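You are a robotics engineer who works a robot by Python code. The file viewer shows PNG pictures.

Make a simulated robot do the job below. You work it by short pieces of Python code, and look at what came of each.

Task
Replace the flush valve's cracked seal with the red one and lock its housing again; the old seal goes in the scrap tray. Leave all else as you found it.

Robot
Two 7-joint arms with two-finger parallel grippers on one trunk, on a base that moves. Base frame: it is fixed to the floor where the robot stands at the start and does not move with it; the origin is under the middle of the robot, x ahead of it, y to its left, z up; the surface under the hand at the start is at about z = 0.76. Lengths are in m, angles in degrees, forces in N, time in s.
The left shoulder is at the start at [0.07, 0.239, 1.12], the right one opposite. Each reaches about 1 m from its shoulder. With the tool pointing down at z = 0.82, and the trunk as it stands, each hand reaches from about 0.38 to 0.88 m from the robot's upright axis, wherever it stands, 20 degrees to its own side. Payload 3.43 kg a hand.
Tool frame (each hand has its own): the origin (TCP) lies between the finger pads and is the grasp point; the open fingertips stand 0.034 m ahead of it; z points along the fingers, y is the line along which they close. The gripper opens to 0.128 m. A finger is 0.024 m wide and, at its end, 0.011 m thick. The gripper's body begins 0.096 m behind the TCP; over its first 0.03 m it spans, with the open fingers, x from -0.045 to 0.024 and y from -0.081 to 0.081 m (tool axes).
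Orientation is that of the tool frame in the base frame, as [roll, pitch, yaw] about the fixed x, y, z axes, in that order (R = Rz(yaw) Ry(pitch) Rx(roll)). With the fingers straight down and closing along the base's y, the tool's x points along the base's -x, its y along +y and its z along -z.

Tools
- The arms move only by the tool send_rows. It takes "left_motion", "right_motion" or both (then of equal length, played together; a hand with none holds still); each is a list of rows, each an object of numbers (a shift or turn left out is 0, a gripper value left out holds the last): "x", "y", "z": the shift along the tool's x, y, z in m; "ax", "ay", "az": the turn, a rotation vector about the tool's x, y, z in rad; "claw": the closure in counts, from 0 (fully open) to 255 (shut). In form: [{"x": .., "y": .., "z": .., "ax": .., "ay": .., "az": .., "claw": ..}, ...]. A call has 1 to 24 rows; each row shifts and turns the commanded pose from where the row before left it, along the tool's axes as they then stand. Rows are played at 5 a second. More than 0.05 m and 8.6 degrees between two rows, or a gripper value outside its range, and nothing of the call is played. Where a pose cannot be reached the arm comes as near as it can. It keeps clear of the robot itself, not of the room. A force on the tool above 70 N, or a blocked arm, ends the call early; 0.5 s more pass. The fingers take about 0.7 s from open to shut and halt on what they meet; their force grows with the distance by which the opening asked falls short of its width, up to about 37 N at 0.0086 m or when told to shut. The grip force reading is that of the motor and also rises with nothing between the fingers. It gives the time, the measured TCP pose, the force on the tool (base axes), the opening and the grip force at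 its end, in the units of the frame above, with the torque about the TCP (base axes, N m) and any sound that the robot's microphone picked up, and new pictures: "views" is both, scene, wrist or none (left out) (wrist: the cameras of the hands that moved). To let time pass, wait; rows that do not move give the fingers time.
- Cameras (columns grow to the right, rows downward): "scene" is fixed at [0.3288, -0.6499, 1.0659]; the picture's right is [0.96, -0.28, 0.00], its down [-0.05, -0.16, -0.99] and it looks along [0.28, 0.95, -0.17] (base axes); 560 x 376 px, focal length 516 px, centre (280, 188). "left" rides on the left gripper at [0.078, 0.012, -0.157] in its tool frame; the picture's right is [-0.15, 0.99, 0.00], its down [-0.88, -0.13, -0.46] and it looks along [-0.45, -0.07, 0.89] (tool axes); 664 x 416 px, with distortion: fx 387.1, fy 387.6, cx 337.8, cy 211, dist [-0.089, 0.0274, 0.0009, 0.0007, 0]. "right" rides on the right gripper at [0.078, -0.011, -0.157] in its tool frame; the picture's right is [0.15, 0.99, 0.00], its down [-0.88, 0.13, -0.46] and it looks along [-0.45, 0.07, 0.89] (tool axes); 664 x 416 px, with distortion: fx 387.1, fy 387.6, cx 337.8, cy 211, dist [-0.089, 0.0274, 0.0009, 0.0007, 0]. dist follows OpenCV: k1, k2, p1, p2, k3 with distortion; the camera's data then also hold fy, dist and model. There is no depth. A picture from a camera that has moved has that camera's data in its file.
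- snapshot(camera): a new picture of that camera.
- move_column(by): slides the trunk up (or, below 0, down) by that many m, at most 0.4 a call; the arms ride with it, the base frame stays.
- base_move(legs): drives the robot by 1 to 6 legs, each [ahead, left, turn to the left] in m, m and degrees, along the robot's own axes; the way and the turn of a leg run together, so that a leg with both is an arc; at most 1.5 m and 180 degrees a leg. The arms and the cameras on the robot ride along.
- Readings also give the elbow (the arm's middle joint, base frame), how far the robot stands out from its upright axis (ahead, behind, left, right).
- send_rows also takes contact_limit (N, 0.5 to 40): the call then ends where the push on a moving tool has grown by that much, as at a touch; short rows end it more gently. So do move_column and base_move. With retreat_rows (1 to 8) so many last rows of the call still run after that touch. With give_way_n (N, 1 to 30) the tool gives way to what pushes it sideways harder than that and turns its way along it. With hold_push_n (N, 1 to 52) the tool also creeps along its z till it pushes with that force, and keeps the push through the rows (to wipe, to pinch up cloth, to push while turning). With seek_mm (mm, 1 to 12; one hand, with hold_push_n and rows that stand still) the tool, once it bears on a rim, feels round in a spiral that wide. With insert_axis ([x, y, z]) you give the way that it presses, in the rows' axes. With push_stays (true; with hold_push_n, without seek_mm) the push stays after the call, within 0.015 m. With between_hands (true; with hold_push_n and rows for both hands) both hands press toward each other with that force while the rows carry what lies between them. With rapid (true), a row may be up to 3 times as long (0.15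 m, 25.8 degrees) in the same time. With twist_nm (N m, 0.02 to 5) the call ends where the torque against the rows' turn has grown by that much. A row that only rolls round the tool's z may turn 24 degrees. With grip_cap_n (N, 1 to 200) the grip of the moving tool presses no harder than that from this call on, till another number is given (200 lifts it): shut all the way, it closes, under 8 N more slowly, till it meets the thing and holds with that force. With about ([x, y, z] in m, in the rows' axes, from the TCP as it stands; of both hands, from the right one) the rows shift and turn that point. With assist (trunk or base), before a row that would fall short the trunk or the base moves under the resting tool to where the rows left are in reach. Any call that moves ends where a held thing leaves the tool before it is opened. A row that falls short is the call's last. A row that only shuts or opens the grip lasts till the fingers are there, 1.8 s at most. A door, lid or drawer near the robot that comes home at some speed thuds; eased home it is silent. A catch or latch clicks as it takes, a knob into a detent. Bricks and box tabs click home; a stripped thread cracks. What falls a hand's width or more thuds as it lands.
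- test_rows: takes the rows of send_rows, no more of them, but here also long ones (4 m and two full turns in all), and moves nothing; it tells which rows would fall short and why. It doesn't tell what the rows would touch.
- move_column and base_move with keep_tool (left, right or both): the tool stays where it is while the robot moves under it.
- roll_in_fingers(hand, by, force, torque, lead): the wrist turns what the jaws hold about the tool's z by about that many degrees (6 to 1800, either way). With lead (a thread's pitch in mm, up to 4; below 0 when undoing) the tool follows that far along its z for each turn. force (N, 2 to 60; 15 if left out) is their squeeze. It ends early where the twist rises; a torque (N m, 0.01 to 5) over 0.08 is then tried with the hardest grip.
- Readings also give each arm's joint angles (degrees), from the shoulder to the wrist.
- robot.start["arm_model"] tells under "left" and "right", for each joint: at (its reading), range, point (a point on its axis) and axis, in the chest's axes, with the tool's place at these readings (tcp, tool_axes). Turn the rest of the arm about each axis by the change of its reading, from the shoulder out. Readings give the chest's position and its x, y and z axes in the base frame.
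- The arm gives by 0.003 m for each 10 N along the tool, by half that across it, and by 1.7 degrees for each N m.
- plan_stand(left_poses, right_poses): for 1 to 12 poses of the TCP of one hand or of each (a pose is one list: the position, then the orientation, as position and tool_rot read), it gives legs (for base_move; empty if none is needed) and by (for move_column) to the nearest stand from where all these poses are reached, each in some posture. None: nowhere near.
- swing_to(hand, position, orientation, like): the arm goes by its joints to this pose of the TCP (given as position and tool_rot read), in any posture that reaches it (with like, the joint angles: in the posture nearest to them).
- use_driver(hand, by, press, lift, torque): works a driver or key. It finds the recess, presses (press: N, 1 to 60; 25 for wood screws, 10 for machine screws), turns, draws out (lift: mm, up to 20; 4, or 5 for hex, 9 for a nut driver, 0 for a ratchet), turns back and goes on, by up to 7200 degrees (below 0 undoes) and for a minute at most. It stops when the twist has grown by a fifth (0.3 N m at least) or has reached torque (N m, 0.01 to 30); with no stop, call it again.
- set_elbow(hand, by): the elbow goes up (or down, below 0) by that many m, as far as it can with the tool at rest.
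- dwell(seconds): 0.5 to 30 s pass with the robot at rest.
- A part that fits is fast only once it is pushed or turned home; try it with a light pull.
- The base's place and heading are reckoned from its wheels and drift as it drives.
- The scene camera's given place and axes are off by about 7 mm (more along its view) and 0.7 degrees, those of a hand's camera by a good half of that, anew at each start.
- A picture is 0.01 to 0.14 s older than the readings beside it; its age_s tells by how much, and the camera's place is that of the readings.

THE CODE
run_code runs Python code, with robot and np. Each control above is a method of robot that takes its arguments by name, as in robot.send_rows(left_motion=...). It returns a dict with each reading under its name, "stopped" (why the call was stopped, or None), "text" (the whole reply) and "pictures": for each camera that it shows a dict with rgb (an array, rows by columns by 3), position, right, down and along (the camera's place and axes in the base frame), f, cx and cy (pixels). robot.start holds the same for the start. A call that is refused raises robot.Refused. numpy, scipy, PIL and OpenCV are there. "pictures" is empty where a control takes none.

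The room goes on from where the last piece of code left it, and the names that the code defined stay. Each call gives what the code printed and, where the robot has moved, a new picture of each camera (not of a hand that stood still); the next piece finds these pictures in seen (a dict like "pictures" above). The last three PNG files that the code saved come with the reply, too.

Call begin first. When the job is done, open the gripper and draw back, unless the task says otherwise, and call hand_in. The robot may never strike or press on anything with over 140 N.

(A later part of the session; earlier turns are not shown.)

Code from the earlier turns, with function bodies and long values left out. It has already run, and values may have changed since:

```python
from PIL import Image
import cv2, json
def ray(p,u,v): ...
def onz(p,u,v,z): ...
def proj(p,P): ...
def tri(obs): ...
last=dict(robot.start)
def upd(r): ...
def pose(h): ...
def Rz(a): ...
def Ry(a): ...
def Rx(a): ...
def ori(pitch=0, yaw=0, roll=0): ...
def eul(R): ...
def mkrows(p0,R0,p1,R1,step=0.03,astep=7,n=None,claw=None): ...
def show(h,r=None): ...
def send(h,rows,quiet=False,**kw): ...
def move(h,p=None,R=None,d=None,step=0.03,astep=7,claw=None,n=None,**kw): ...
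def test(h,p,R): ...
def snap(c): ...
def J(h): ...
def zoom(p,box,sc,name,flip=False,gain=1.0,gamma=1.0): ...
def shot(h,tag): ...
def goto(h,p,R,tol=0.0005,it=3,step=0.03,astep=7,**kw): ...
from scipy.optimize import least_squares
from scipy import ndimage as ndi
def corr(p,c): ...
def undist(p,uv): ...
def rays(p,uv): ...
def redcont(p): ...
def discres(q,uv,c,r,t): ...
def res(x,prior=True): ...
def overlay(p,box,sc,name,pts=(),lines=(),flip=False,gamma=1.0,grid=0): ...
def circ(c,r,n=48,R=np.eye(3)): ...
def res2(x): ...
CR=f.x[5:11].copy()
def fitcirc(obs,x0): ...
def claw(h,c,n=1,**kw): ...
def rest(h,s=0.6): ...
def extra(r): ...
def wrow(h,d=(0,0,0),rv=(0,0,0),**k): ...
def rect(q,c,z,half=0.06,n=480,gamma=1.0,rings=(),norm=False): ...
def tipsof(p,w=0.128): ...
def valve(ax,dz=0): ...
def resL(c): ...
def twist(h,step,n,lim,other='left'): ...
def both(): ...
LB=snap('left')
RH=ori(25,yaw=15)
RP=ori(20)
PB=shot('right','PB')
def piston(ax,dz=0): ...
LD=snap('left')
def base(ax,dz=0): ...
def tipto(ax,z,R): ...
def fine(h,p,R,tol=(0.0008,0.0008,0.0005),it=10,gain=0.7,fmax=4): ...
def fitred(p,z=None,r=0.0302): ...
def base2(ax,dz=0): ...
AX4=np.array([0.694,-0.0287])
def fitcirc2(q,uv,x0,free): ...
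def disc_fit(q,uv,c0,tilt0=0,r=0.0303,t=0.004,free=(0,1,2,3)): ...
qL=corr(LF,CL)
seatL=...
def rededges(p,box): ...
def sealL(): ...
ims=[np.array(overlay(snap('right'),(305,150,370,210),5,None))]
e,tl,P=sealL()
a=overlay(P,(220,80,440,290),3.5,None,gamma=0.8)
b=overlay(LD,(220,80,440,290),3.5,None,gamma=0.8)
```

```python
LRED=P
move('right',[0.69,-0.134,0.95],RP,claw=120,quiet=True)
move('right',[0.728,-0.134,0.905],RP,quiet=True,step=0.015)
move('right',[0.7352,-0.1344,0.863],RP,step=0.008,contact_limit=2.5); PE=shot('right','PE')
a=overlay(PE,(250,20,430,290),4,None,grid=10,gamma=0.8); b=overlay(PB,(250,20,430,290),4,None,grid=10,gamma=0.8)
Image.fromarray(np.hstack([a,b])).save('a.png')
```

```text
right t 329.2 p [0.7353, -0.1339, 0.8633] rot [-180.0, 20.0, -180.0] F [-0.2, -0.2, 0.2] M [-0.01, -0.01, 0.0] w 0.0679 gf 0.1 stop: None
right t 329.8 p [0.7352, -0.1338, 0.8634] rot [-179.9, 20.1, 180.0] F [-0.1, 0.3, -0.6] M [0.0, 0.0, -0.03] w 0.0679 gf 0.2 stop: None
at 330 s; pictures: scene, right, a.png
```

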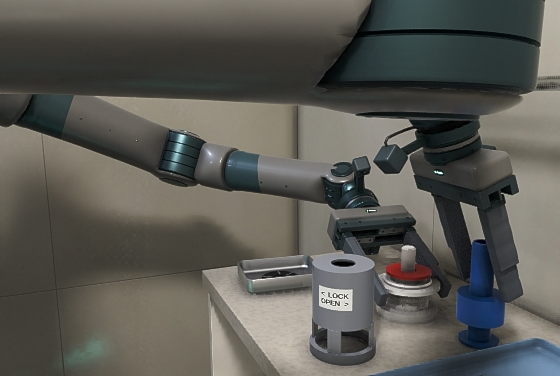

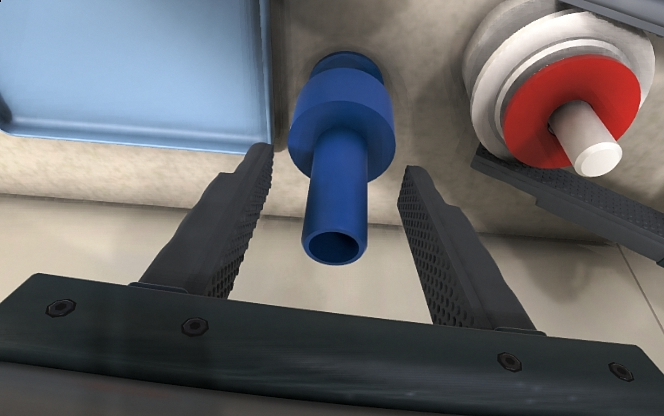

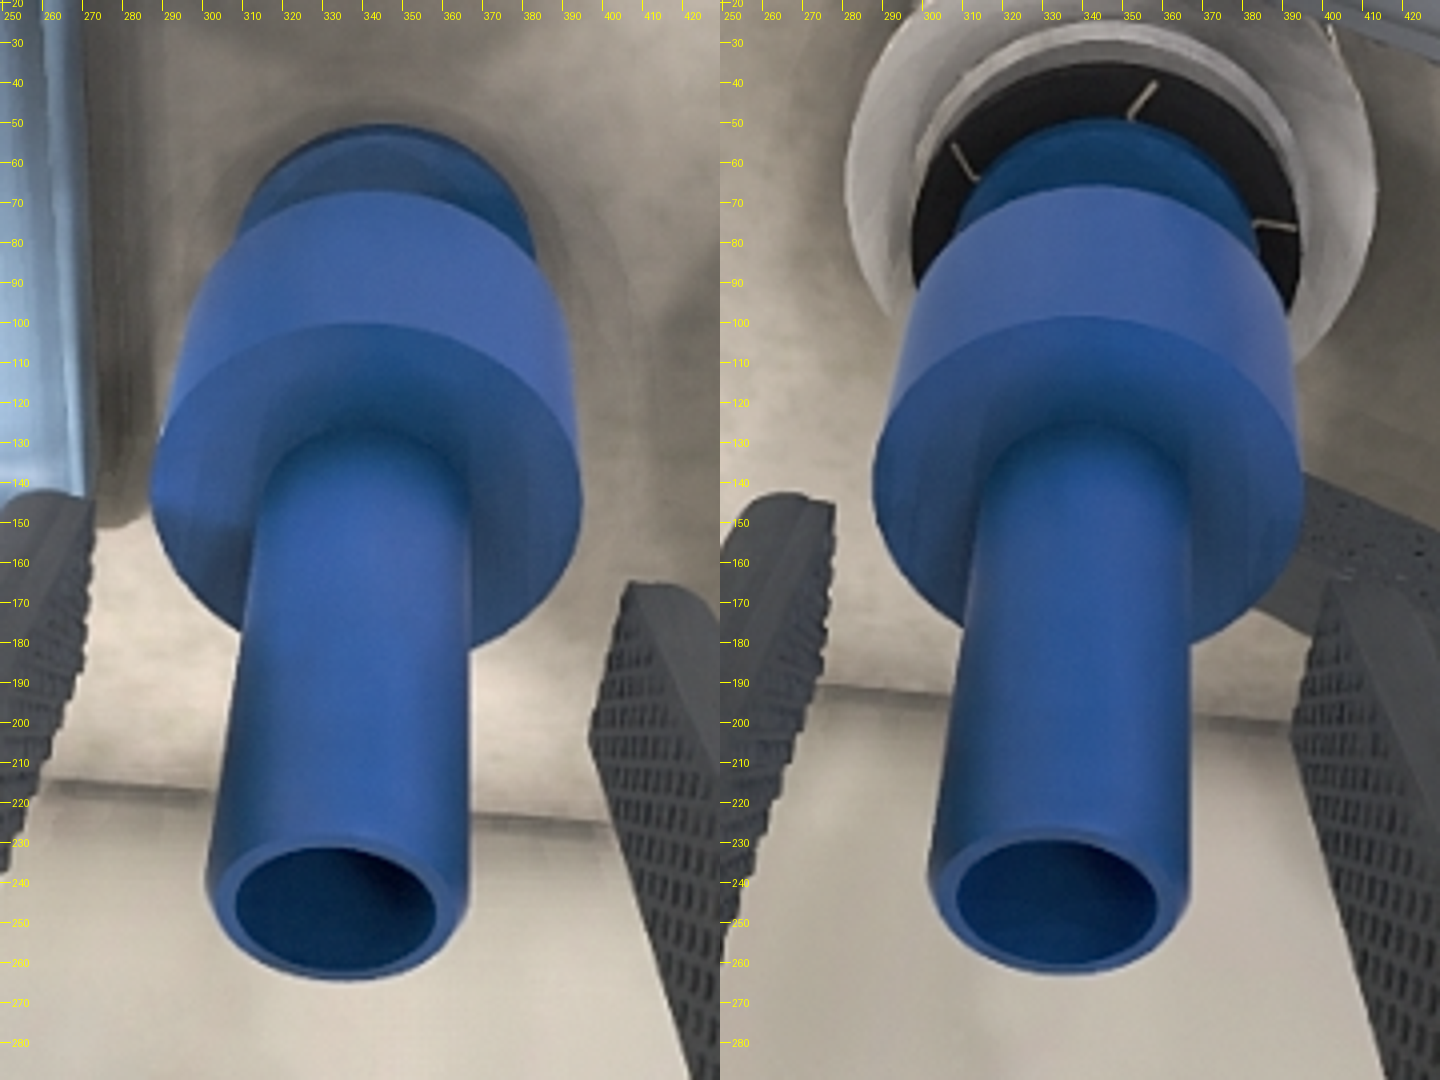

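```python
claw('right',190,quiet=True); claw('right',204,quiet=True); claw('right',255)
move('right',d=(0,0,0.02),step=0.007,quiet=True)
move('right',[0.70,-0.134,0.93],RP,step=0.015,quiet=True)
move('right',[0.695,-0.12,0.985],RP,step=0.015,quiet=True)
move('right',[0.6955,-0.028,0.985],RP,step=0.015,quiet=True)
move('right',[0.6955,-0.0277,0.965],RP,step=0.005,contact_limit=2.5)
PF=shot('right','PF'); LP=snap('left')
qq=dict(qL); qq['rgb']=LP['rgb']
overlay(qq,(200,0,450,260),4,'b.png',grid=10,gamma=0.8,lines=[circ(seatL[:3]+[0,0,0.0425],0.023),circ(seatL[:3]+[0,0,0.0465],0.023)])
overlay(corr(PF,CR),(270,0,420,160),6,'a.png',grid=10,gamma=0.8)
```

```text
right t 331.7 p [0.7346, -0.1341, 0.8621] rot [180.0, 19.9, 180.0] F [-0.4, 0.6, 0.3] M [-0.02, -0.01, -0.01] w 0.0257 gf 34.9 stop: None
right t 338.7 p [0.6957, -0.0283, 0.9665] rot [-180.0, 20.1, 180.0] F [-0.1, -0.8, -0.8] M [0.03, 0.01, 0.02] w 0.0257 gf 34.5 stop: None
right t 339.2 p [0.6957, -0.0284, 0.9665] rot [-180.0, 20.0, -180.0] F [-0.3, 0.6, -0.3] M [0.01, 0.01, -0.02] w 0.0257 gf 34.4 stop: None
at 339 s; pictures: scene, right, b.png, a.png
```

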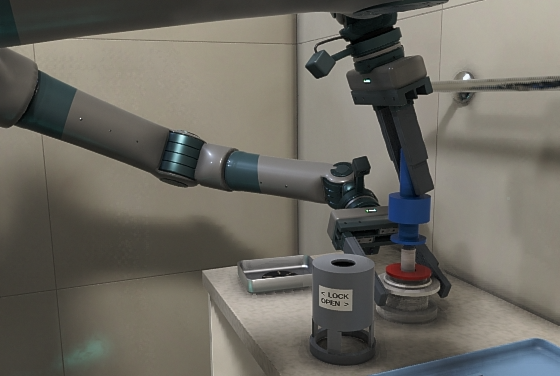

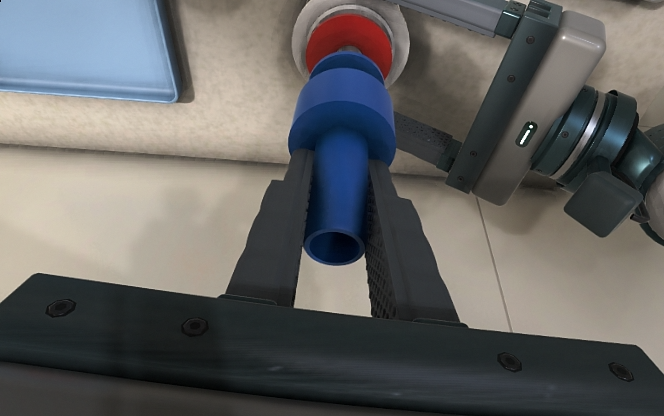

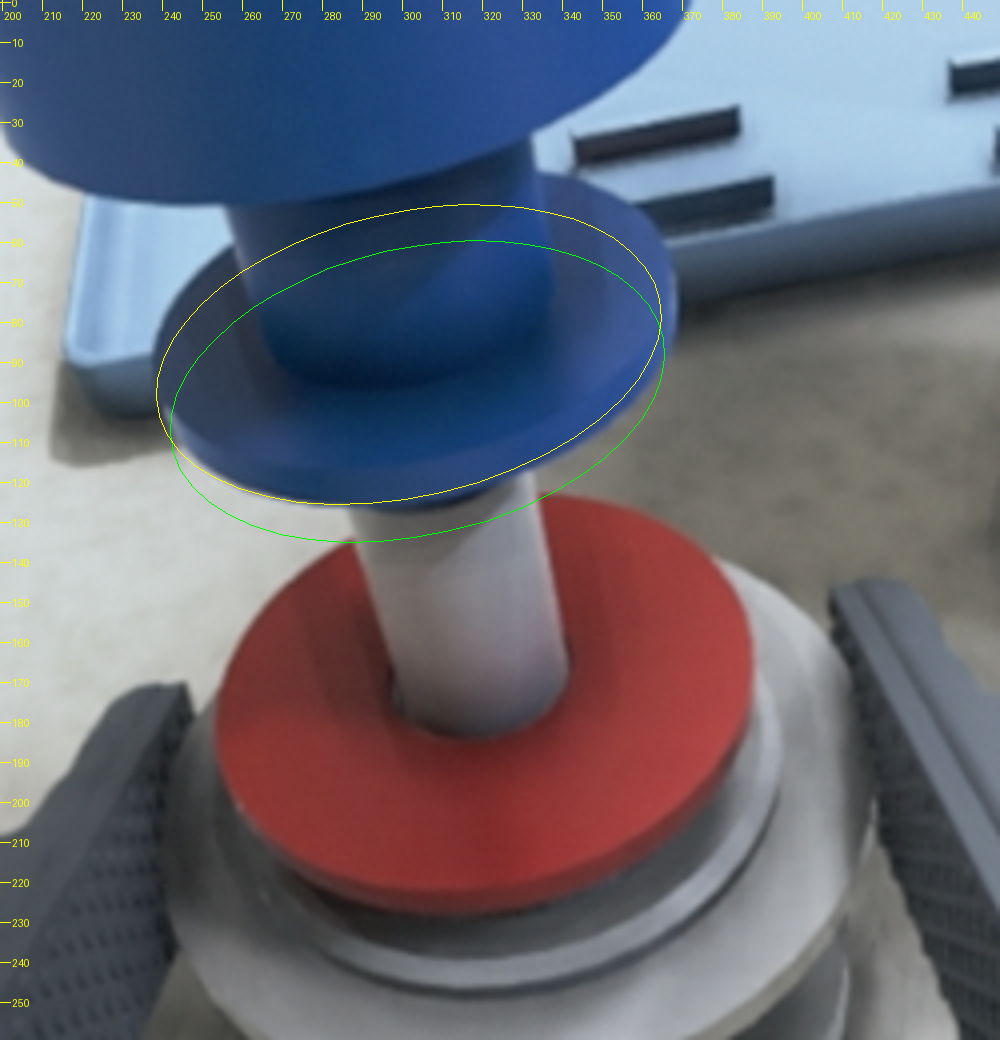

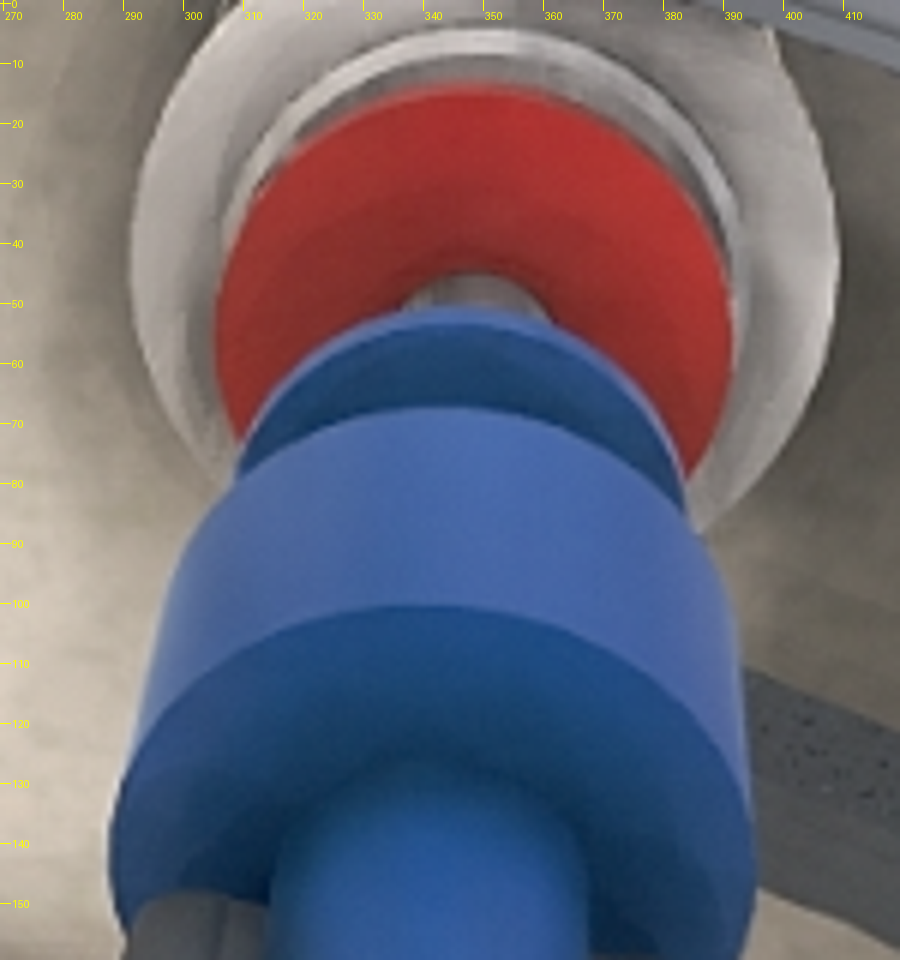

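```python
uvL=np.array([(237.3,91),(242,75),(256,61),(245,112),(262,123),(287,127),(330,118),(352,106),(365,92),(369,74),(362,56),(348,45.5),(336,42.3)])
def footfit(q,uv,c0,free,r):
    d=rays(q,uv); o=q['position']; x0=np.r_[c0,r]; free=list(free)
    def rs(y):
        x=x0.copy(); x[free]=y
        ds=[np.linalg.norm((o+d*((x[2]+z-o[2])/d[:,2:3]))[:,:2]-x[:2],axis=1)-x[3] for z in np.linspace(0,0.004,5)]
        return np.min(ds,0)*1000
    f=least_squares(rs,x0[free],x_scale=1e-3); x=x0.copy(); x[free]=f.x; return x,np.std(f.fun)
x,s_=footfit(qL,uvL,seatL[:3]+[0,0,0.045],(0,2,3),0.0235); print('L',(x[:3]-seatL[:3])*1000,x[3],s_)
q=corr(PF,CR); zf=PF['tcp'][0][2]-0.1030
x2,s_=footfit(q,np.array([(310,73),(318,62),(330,53.5),(345,50.3),(361,53.3),(374,62),(383.5,80)]),[*AX4,zf],(0,1),x[3]); print('R foot',x2,s_)
print('R flange',fitcirc2(q,[(291.3,42),(295,18),(306,2),(294,62),(304,78),(409.3,42),(405,20),(405,64),(395,80)],[*AX4,zf-(x[2]-seatL[2])-0.014,0.0435],[0,1,3]))
print('R step',fitcirc2(q,[(306.3,38),(314,19),(330,7.5),(350,4),(370,9),(386,22),(393,38)],[*AX4,zf-(x[2]-seatL[2])-0.010,0.032],[0,1,3]))
```

```text
L [-0.9903  0.     46.1653] 0.023366285945497965 0.16564168798483941
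R foot [ 0.6941 -0.0278  0.8635  0.0234] 0.23596586494616203
R flange (array([ 0.6954, -0.0269,  0.8033,  0.0443]), 0.3)
R step (array([ 0.6955, -0.0271,  0.8073,  0.0327]), 0.32)
at 339 s; pictures: none, as the robot has not moved
```

```python
send('right',[wrow('right',d=(0.0011,0.0008,-0.003)),wrow('right',d=(0,0,-0.003)),dict(x=0)],quiet=True)
for i in range(10):
    r=send('right',[wrow('right',d=(0,0,-0.0012)),dict(x=0),dict(x=0)],quiet=True)
    print(r['right_position'],r['right_mean force'],r['right_moment'])
    if r['right_mean force'][2]>2.0: break
LP=snap('left'); qq['rgb']=LP['rgb']
overlay(qq,(200,0,450,260),4,'b.png',grid=10,gamma=0.8)
```

```text
[0.6969, -0.0283, 0.9603] [0.11, -0.35, -0.35] [0.02, -0.01, -0.02]
[0.696, -0.028, 0.959] [-0.14, 0.42, -0.48] [-0.02, -0.03, -0.01]
[0.6969, -0.0282, 0.9586] [-0.24, -0.28, -0.38] [0.01, 0.03, -0.02]
[0.6963, -0.0285, 0.9554] [0.26, -0.01, -0.35] [-0.02, 0.0, 0.01]
[0.6967, -0.0272, 0.9556] [0.2, 0.22, -0.49] [0.01, 0.03, 0.02]
[0.6966, -0.0273, 0.9541] [0.0, -0.04, -0.57] [0.0, -0.01, 0.01]
[0.6964, -0.0288, 0.9528] [-0.18, -0.16, -0.42] [-0.01, 0.0, 0.02]
[0.695, -0.0275, 0.9526] [-0.52, 0.15, 0.21] [0.01, 0.02, 0.0]
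[0.6975, -0.028, 0.9503] [0.58, 0.2, -0.46] [-0.01, -0.01, -0.03]
[0.6958, -0.0274, 0.9497] [0.13, 0.02, -0.51] [0.0, -0.01, 0.01]
at 347 s; pictures: scene, right, b.png
```

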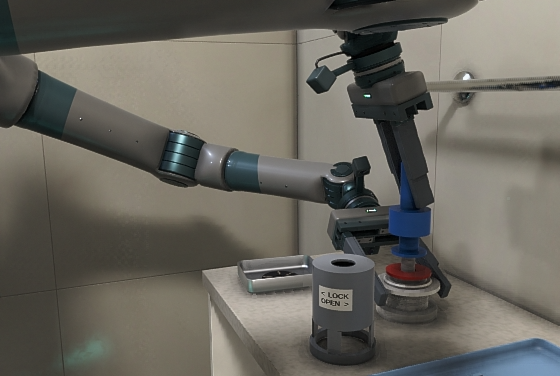

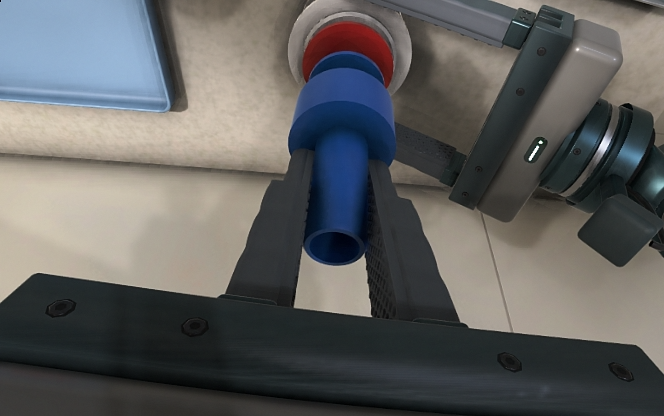

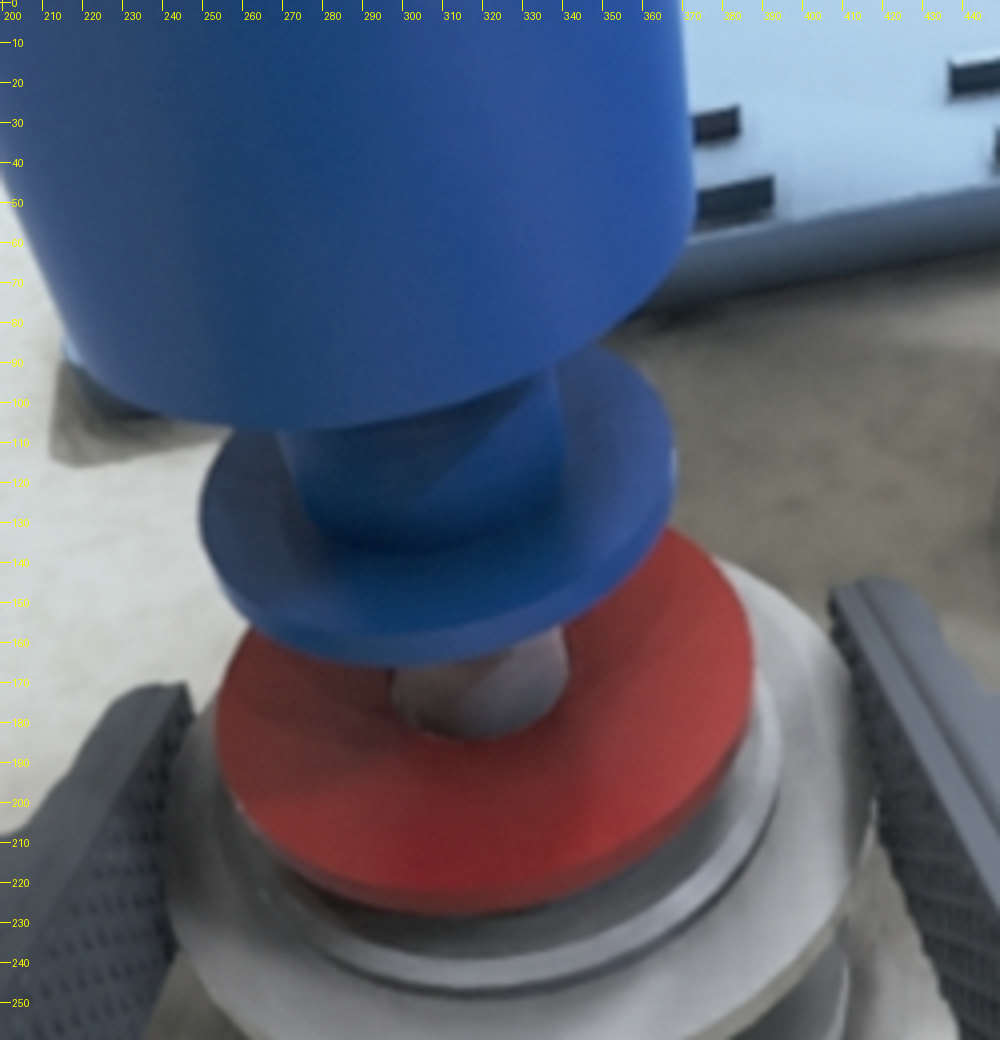

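```python
for i in range(20):
    st=0.002 if last['right_position'][2]>0.931 else 0.001
    r=send('right',[wrow('right',d=(0,0,-st)),dict(x=0),dict(x=0)],quiet=True)
    print(r['right_position'],r['right_mean force'],r['right_moment'])
    if r['right_mean force'][2]>3.0: break
LP=snap('left'); 
a=overlay(LP,(190,0,440,290),3,None,gamma=0.8); b=overlay(LB,(190,0,440,290),3,None,gamma=0.8)
Image.fromarray(np.hstack([a,b])).save('a.png')
```

```text
[0.6954, -0.029, 0.9482] [-0.02, 0.12, -0.45] [0.02, 0.01, -0.04]
[0.6972, -0.029, 0.9457] [-0.33, 0.33, -0.56] [0.01, 0.01, 0.0]
[0.6968, -0.0281, 0.9445] [-0.25, -0.11, -0.52] [0.0, -0.01, -0.02]
[0.6956, -0.0283, 0.9419] [0.15, 0.12, -0.46] [0.04, -0.02, 0.02]
[0.6956, -0.0268, 0.9387] [0.07, 0.17, -0.47] [-0.03, -0.01, -0.01]
[0.6962, -0.0271, 0.9386] [-0.44, 0.02, -0.25] [0.0, -0.03, -0.01]
[0.6961, -0.0278, 0.9354] [0.07, -0.06, -0.95] [0.05, 0.03, -0.01]
[0.6952, -0.0272, 0.9335] [0.35, -0.08, -0.41] [-0.01, 0.02, 0.0]
[0.6945, -0.0278, 0.9327] [0.34, 0.22, -0.7] [0.04, -0.06, 0.0]
[0.6958, -0.0276, 0.9295] [-0.18, 0.41, -0.6] [0.01, -0.03, -0.02]
[0.696, -0.0276, 0.9274] [0.35, -0.1, -0.62] [-0.01, 0.02, -0.01]
[0.695, -0.0255, 0.9287] [0.0, -0.08, -0.46] [-0.02, 0.0, 0.0]
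[0.6952, -0.0263, 0.9266] [0.02, 0.12, -0.19] [-0.01, -0.01, 0.01]
[0.6965, -0.0277, 0.9257] [-0.03, 0.28, -0.55] [-0.01, -0.01, 0.04]
[0.6966, -0.0272, 0.9255] [-0.18, -0.03, -0.62] [0.03, 0.02, 0.0]
[0.6954, -0.028, 0.9238] [0.07, -0.15, -0.59] [0.02, 0.0, 0.01]
[0.6954, -0.028, 0.9237] [0.05, -0.56, 1.94] [0.01, 0.06, -0.02]
[0.6951, -0.028, 0.9237] [0.95, 0.1, 3.7] [0.08, 0.01, 0.03]
at 361 s; pictures: scene, right, a.png
```

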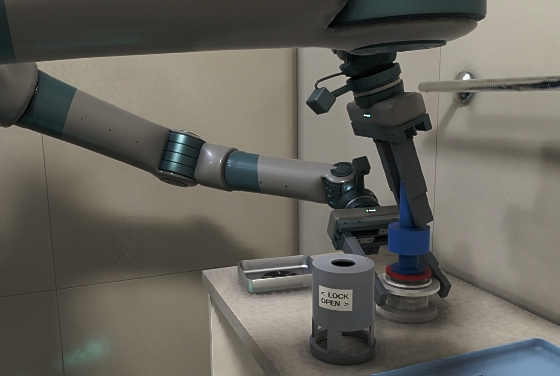

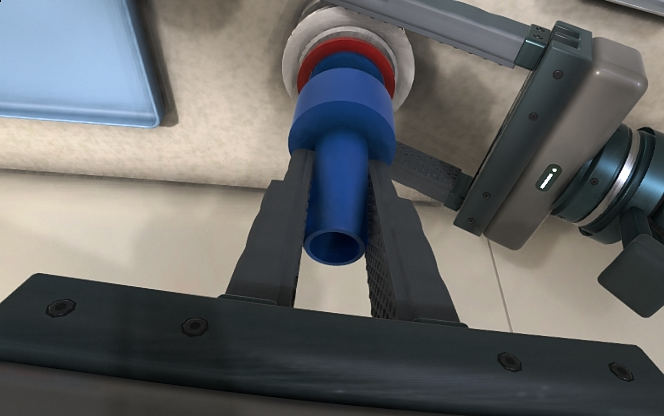

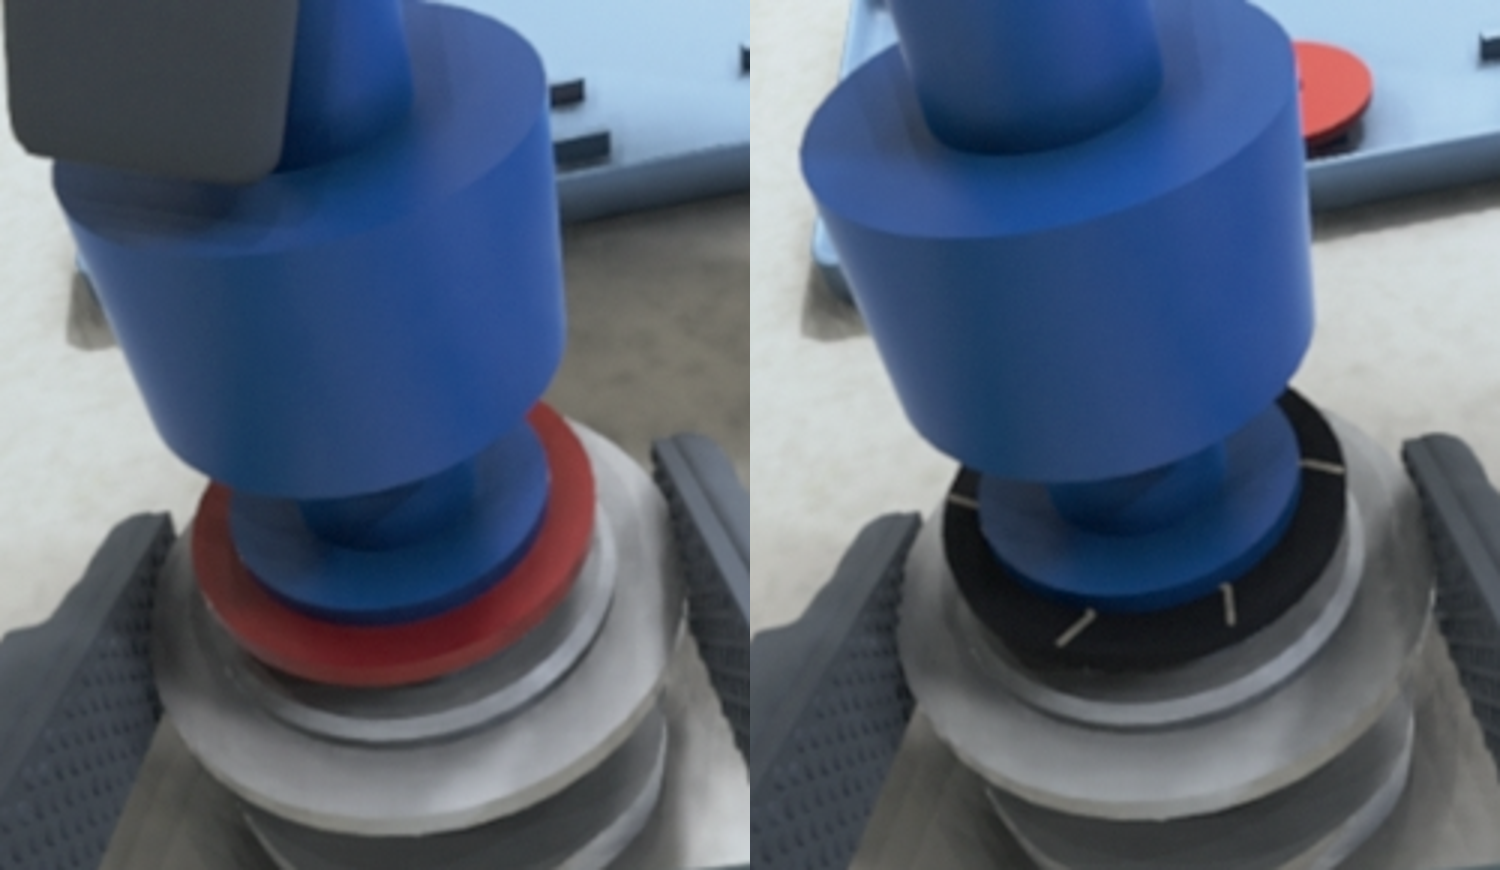

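```python
send('right',[wrow('right',d=(0,0,0.001))],quiet=True)
claw('right',197,quiet=True); claw('right',130,quiet=True)
move('right',d=(-0.015,0,0.07),step=0.012,quiet=True); PG=shot('right','PG')
move('right',[0.575,-0.10,0.97],RH,claw=55,quiet=True)
move('right',[0.5650,-0.1014,0.91],RH,quiet=True,step=0.015)
move('right',[0.5650,-0.1014,0.846],RH,step=0.008,contact_limit=3); HA=shot('right','HA')
def hous(p): 
    c=p['tcp'][0]; return [circ([c[0],c[1],z],r) for z,r in [(0.7593+0.109,0.036),(0.7593+0.109,0.0145),(0.7593+0.041,0.036),(0.7593,0.0395)]]
overlay(corr(HA,CR),(220,10,450,310),3.5,'a.png',lines=hous(HA),gamma=0.8)
overlay(corr(PG,CR),(260,0,420,220),4,'b.png',lines=piston(np.array([0.6957,-0.0277])),gamma=0.8)
```

```text
right t 364.6 p [0.6808, -0.0285, 0.9933] rot [-179.9, 19.8, -180.0] F [-0.7, -0.5, 0.4] M [0.0, 0.0, 0.0] w 0.0623 gf 0.1 stop: None
right t 370.6 p [0.5653, -0.1022, 0.8451] rot [-179.7, 24.7, -165.1] F [0.0, 0.3, -0.2] M [0.02, 0.0, 0.01] w 0.1005 gf 0.1 stop: None
right t 371.1 p [0.5653, -0.1022, 0.8452] rot [-179.6, 24.5, -165.1] F [-0.4, -0.1, -0.1] M [-0.06, 0.0, 0.03] w 0.1005 gf 0.1 stop: None
at 371 s; pictures: scene, right, a.png, b.png
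```

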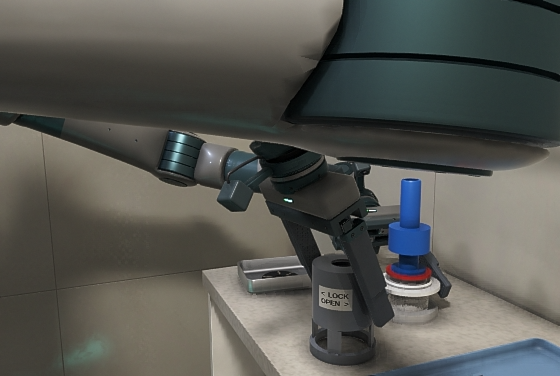

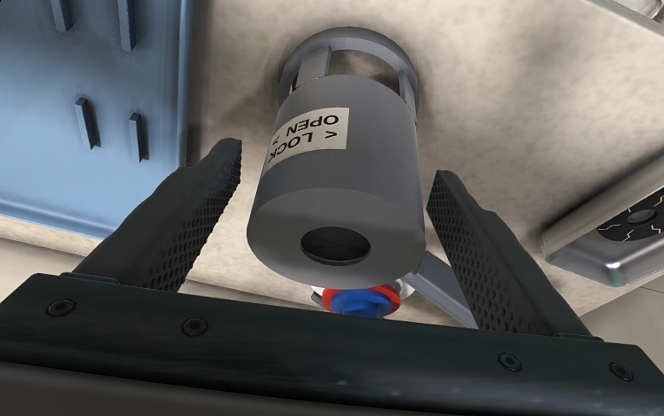

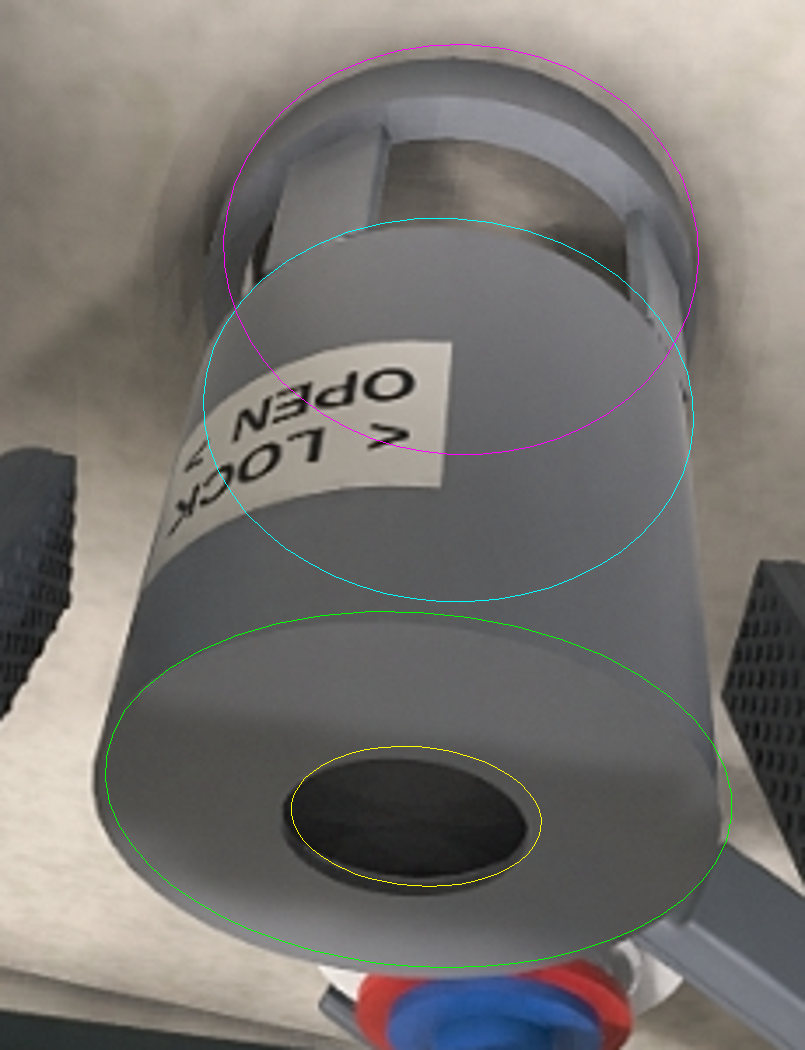

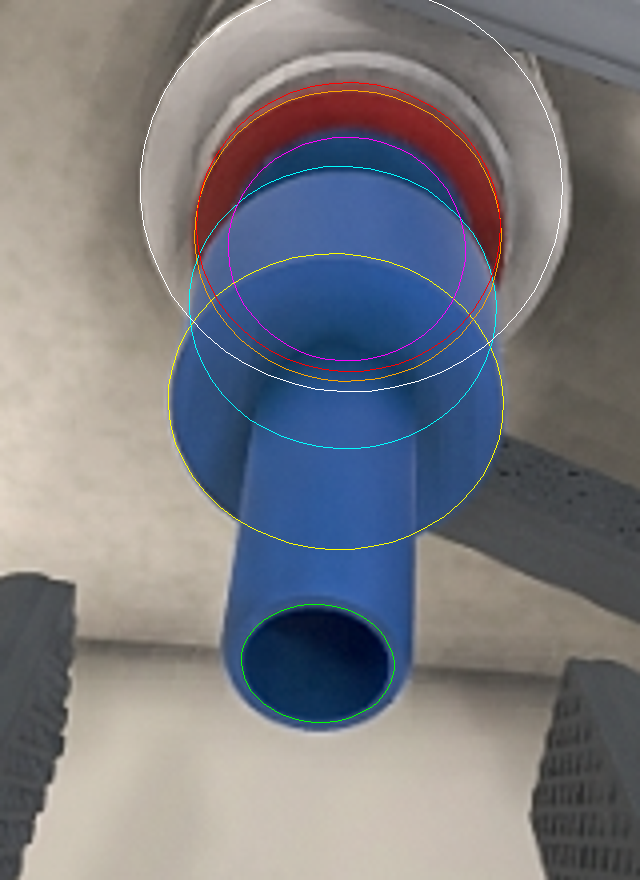

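```python
J('right')
p,R=pose('right'); send('right',mkrows(p,R,p+[0.001,-0.0008,0],RH)+[dict(x=0)],quiet=True)
claw('right',100,quiet=True); claw('right',114); claw('right',255); rest('right')
HB=snap('right'); HB['tcp']=pose('right'); HGRIP=pose('right')
move('right',d=(0,0,0.03),step=0.008,quiet=True)
move('right',[0.58,-0.09,1.0],RH,step=0.02,quiet=True)
move('right',[0.62,-0.05,1.06],RH,step=0.02,quiet=True)
move('right',[0.6957,-0.0277,1.06],RH,step=0.015,quiet=True)
move('right',[0.6957,-0.0277,1.045],RH,step=0.005,contact_limit=2.5); HC=shot('right','HC'); J('right')
overlay(corr(HC,CR),(250,0,440,130),6,'a.png',gamma=0.7,grid=10)
zoom(snap('scene'),(350,60,470,335),4,'b.png',gamma=0.8)
```

```text
right [84.6, 35.4, -94.5, 125.4, 57.6, -81.0, 78.3] [0.4375, -0.4617, 1.0901]
right t 372.7 p [0.5672, -0.1029, 0.8471] rot [179.6, 25.1, -165.0] F [-0.1, -0.5, -0.1] M [0.02, 0.0, 0.02] w 0.0719 gf 4.5 stop: None
right t 373.5 p [0.5671, -0.1026, 0.8467] rot [179.5, 25.0, -165.0] F [-0.5, 0.8, -0.7] M [-0.02, 0.0, 0.01] w 0.0712 gf 36.0 stop: None
right t 374.1 p [0.5671, -0.1026, 0.8467] rot [179.5, 25.0, -165.0] F [-0.7, -0.3, -0.5] M [-0.01, 0.0, -0.04] w 0.0712 gf 35.2 stop: None
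right t 381.6 p [0.6956, -0.0284, 1.0446] rot [-179.6, 24.9, -164.6] F [0.5, 0.0, 0.1] M [-0.02, 0.02, -0.02] w 0.0712 gf 35.6 stop: None
right t 382.1 p [0.6957, -0.0284, 1.0446] rot [-179.6, 24.9, -164.6] F [0.5, 0.9, -0.8] M [0.01, 0.03, -0.01] w 0.0712 gf 36.2 stop: None
right [100.0, 21.1, -83.1, 94.2, 78.5, -86.7, 58.0] [0.4759, -0.3638, 1.1958]
at 382 s; pictures: scene, right, a.png, b.png
```

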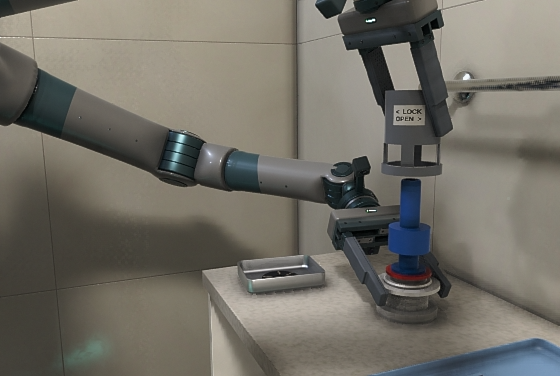

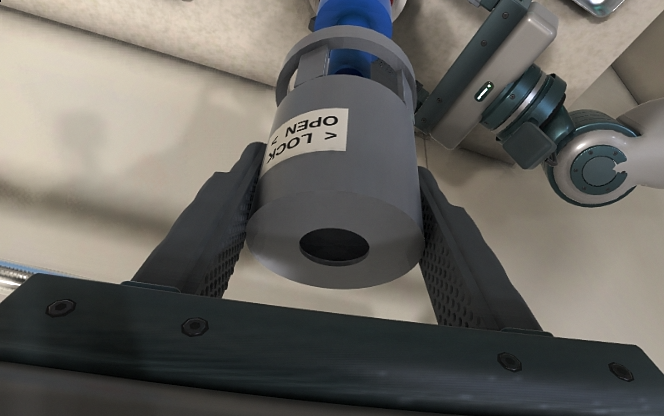

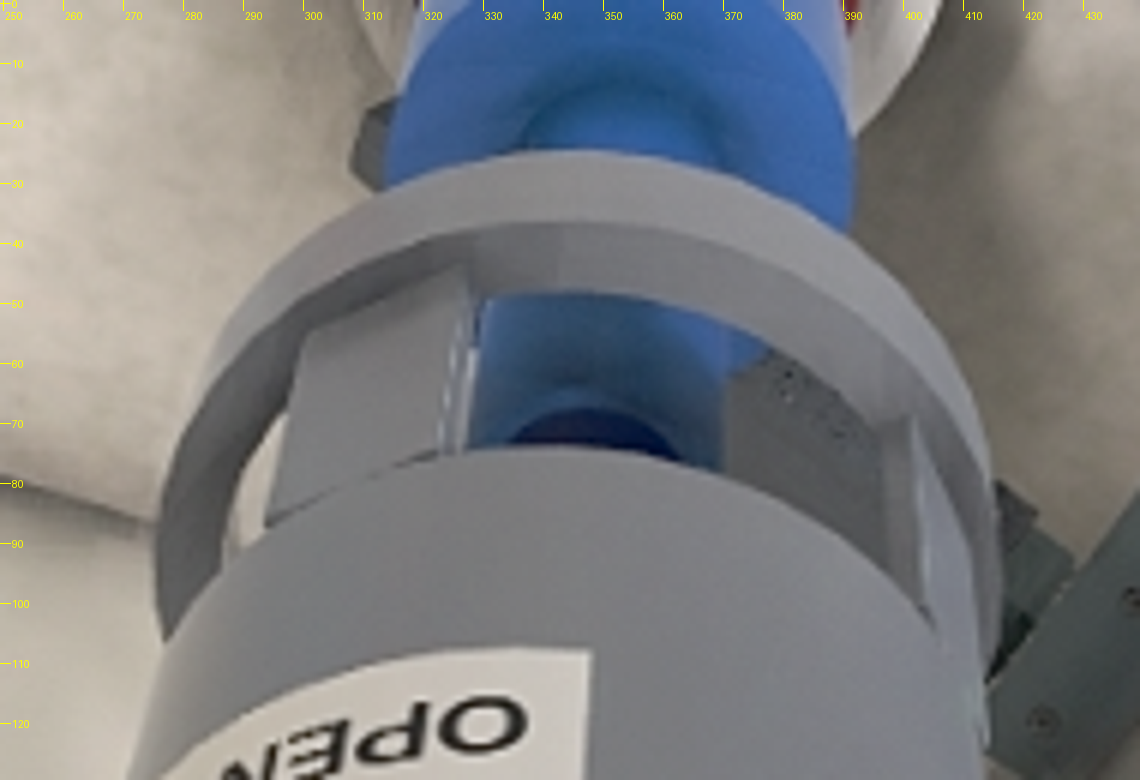

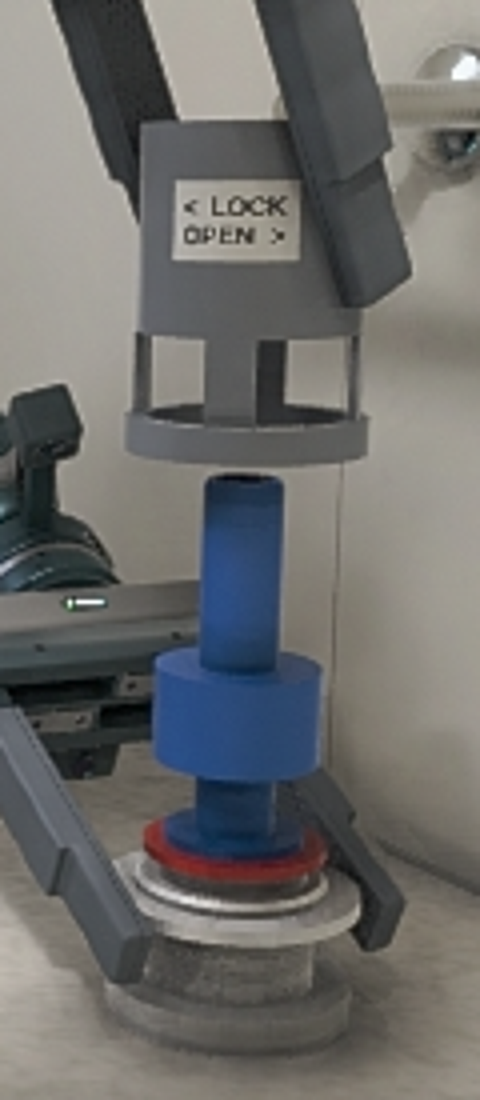

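```python
AX5=np.array([0.6957,-0.0277])
r=move('right',[*AX5,0.98],RH,step=0.005,contact_limit=2.5)
Sx=snap('scene')
R45=ori(25,yaw=45)
if not r['stopped']: r=move('right',[*AX5,0.965],ori(25,yaw=25),step=0.004,astep=3,contact_limit=2.5)
if not r['stopped']: r=move('right',[*AX5,0.936],R45,step=0.004,astep=3,contact_limit=2.5)
HD=shot('right','HD'); LP=snap('left'); qq['rgb']=LP['rgb']
overlay(corr(HD,CR),(240,0,440,300),3.5,'a.png',gamma=0.7,grid=10)
overlay(qq,(180,0,450,290),3.5,'b.png',grid=10,gamma=0.8)
a=overlay(Sx,(350,100,470,335),4,None,gamma=0.8); b=overlay(snap('scene'),(350,100,470,335),4,None,gamma=0.8)
Image.fromarray(np.hstack([a,b])).save('c.png')
```

```text
right t 385.3 p [0.6967, -0.0272, 0.9794] rot [179.7, 24.6, -165.2] F [-0.6, -0.1, -0.4] M [0.0, 0.03, 0.04] w 0.0712 gf 35.4 stop: None
right t 386.6 p [0.696, -0.0255, 0.9649] rot [179.9, 25.3, -155.1] F [-0.2, 0.3, 0.3] M [0.0, -0.01, -0.02] w 0.0712 gf 36.0 stop: None
right t 388.7 p [0.6948, -0.0292, 0.936] rot [-180.0, 25.0, -134.9] F [-0.4, -0.5, -1.0] M [0.0, 0.0, 0.01] w 0.0712 gf 35.3 stop: None
right t 389.2 p [0.6948, -0.0291, 0.9358] rot [-180.0, 25.0, -134.9] F [0.3, 0.2, -0.1] M [0.0, 0.0, -0.01] w 0.0712 gf 35.2 stop: None
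at 389 s; pictures: scene, right, a.png, b.png, c.png
```

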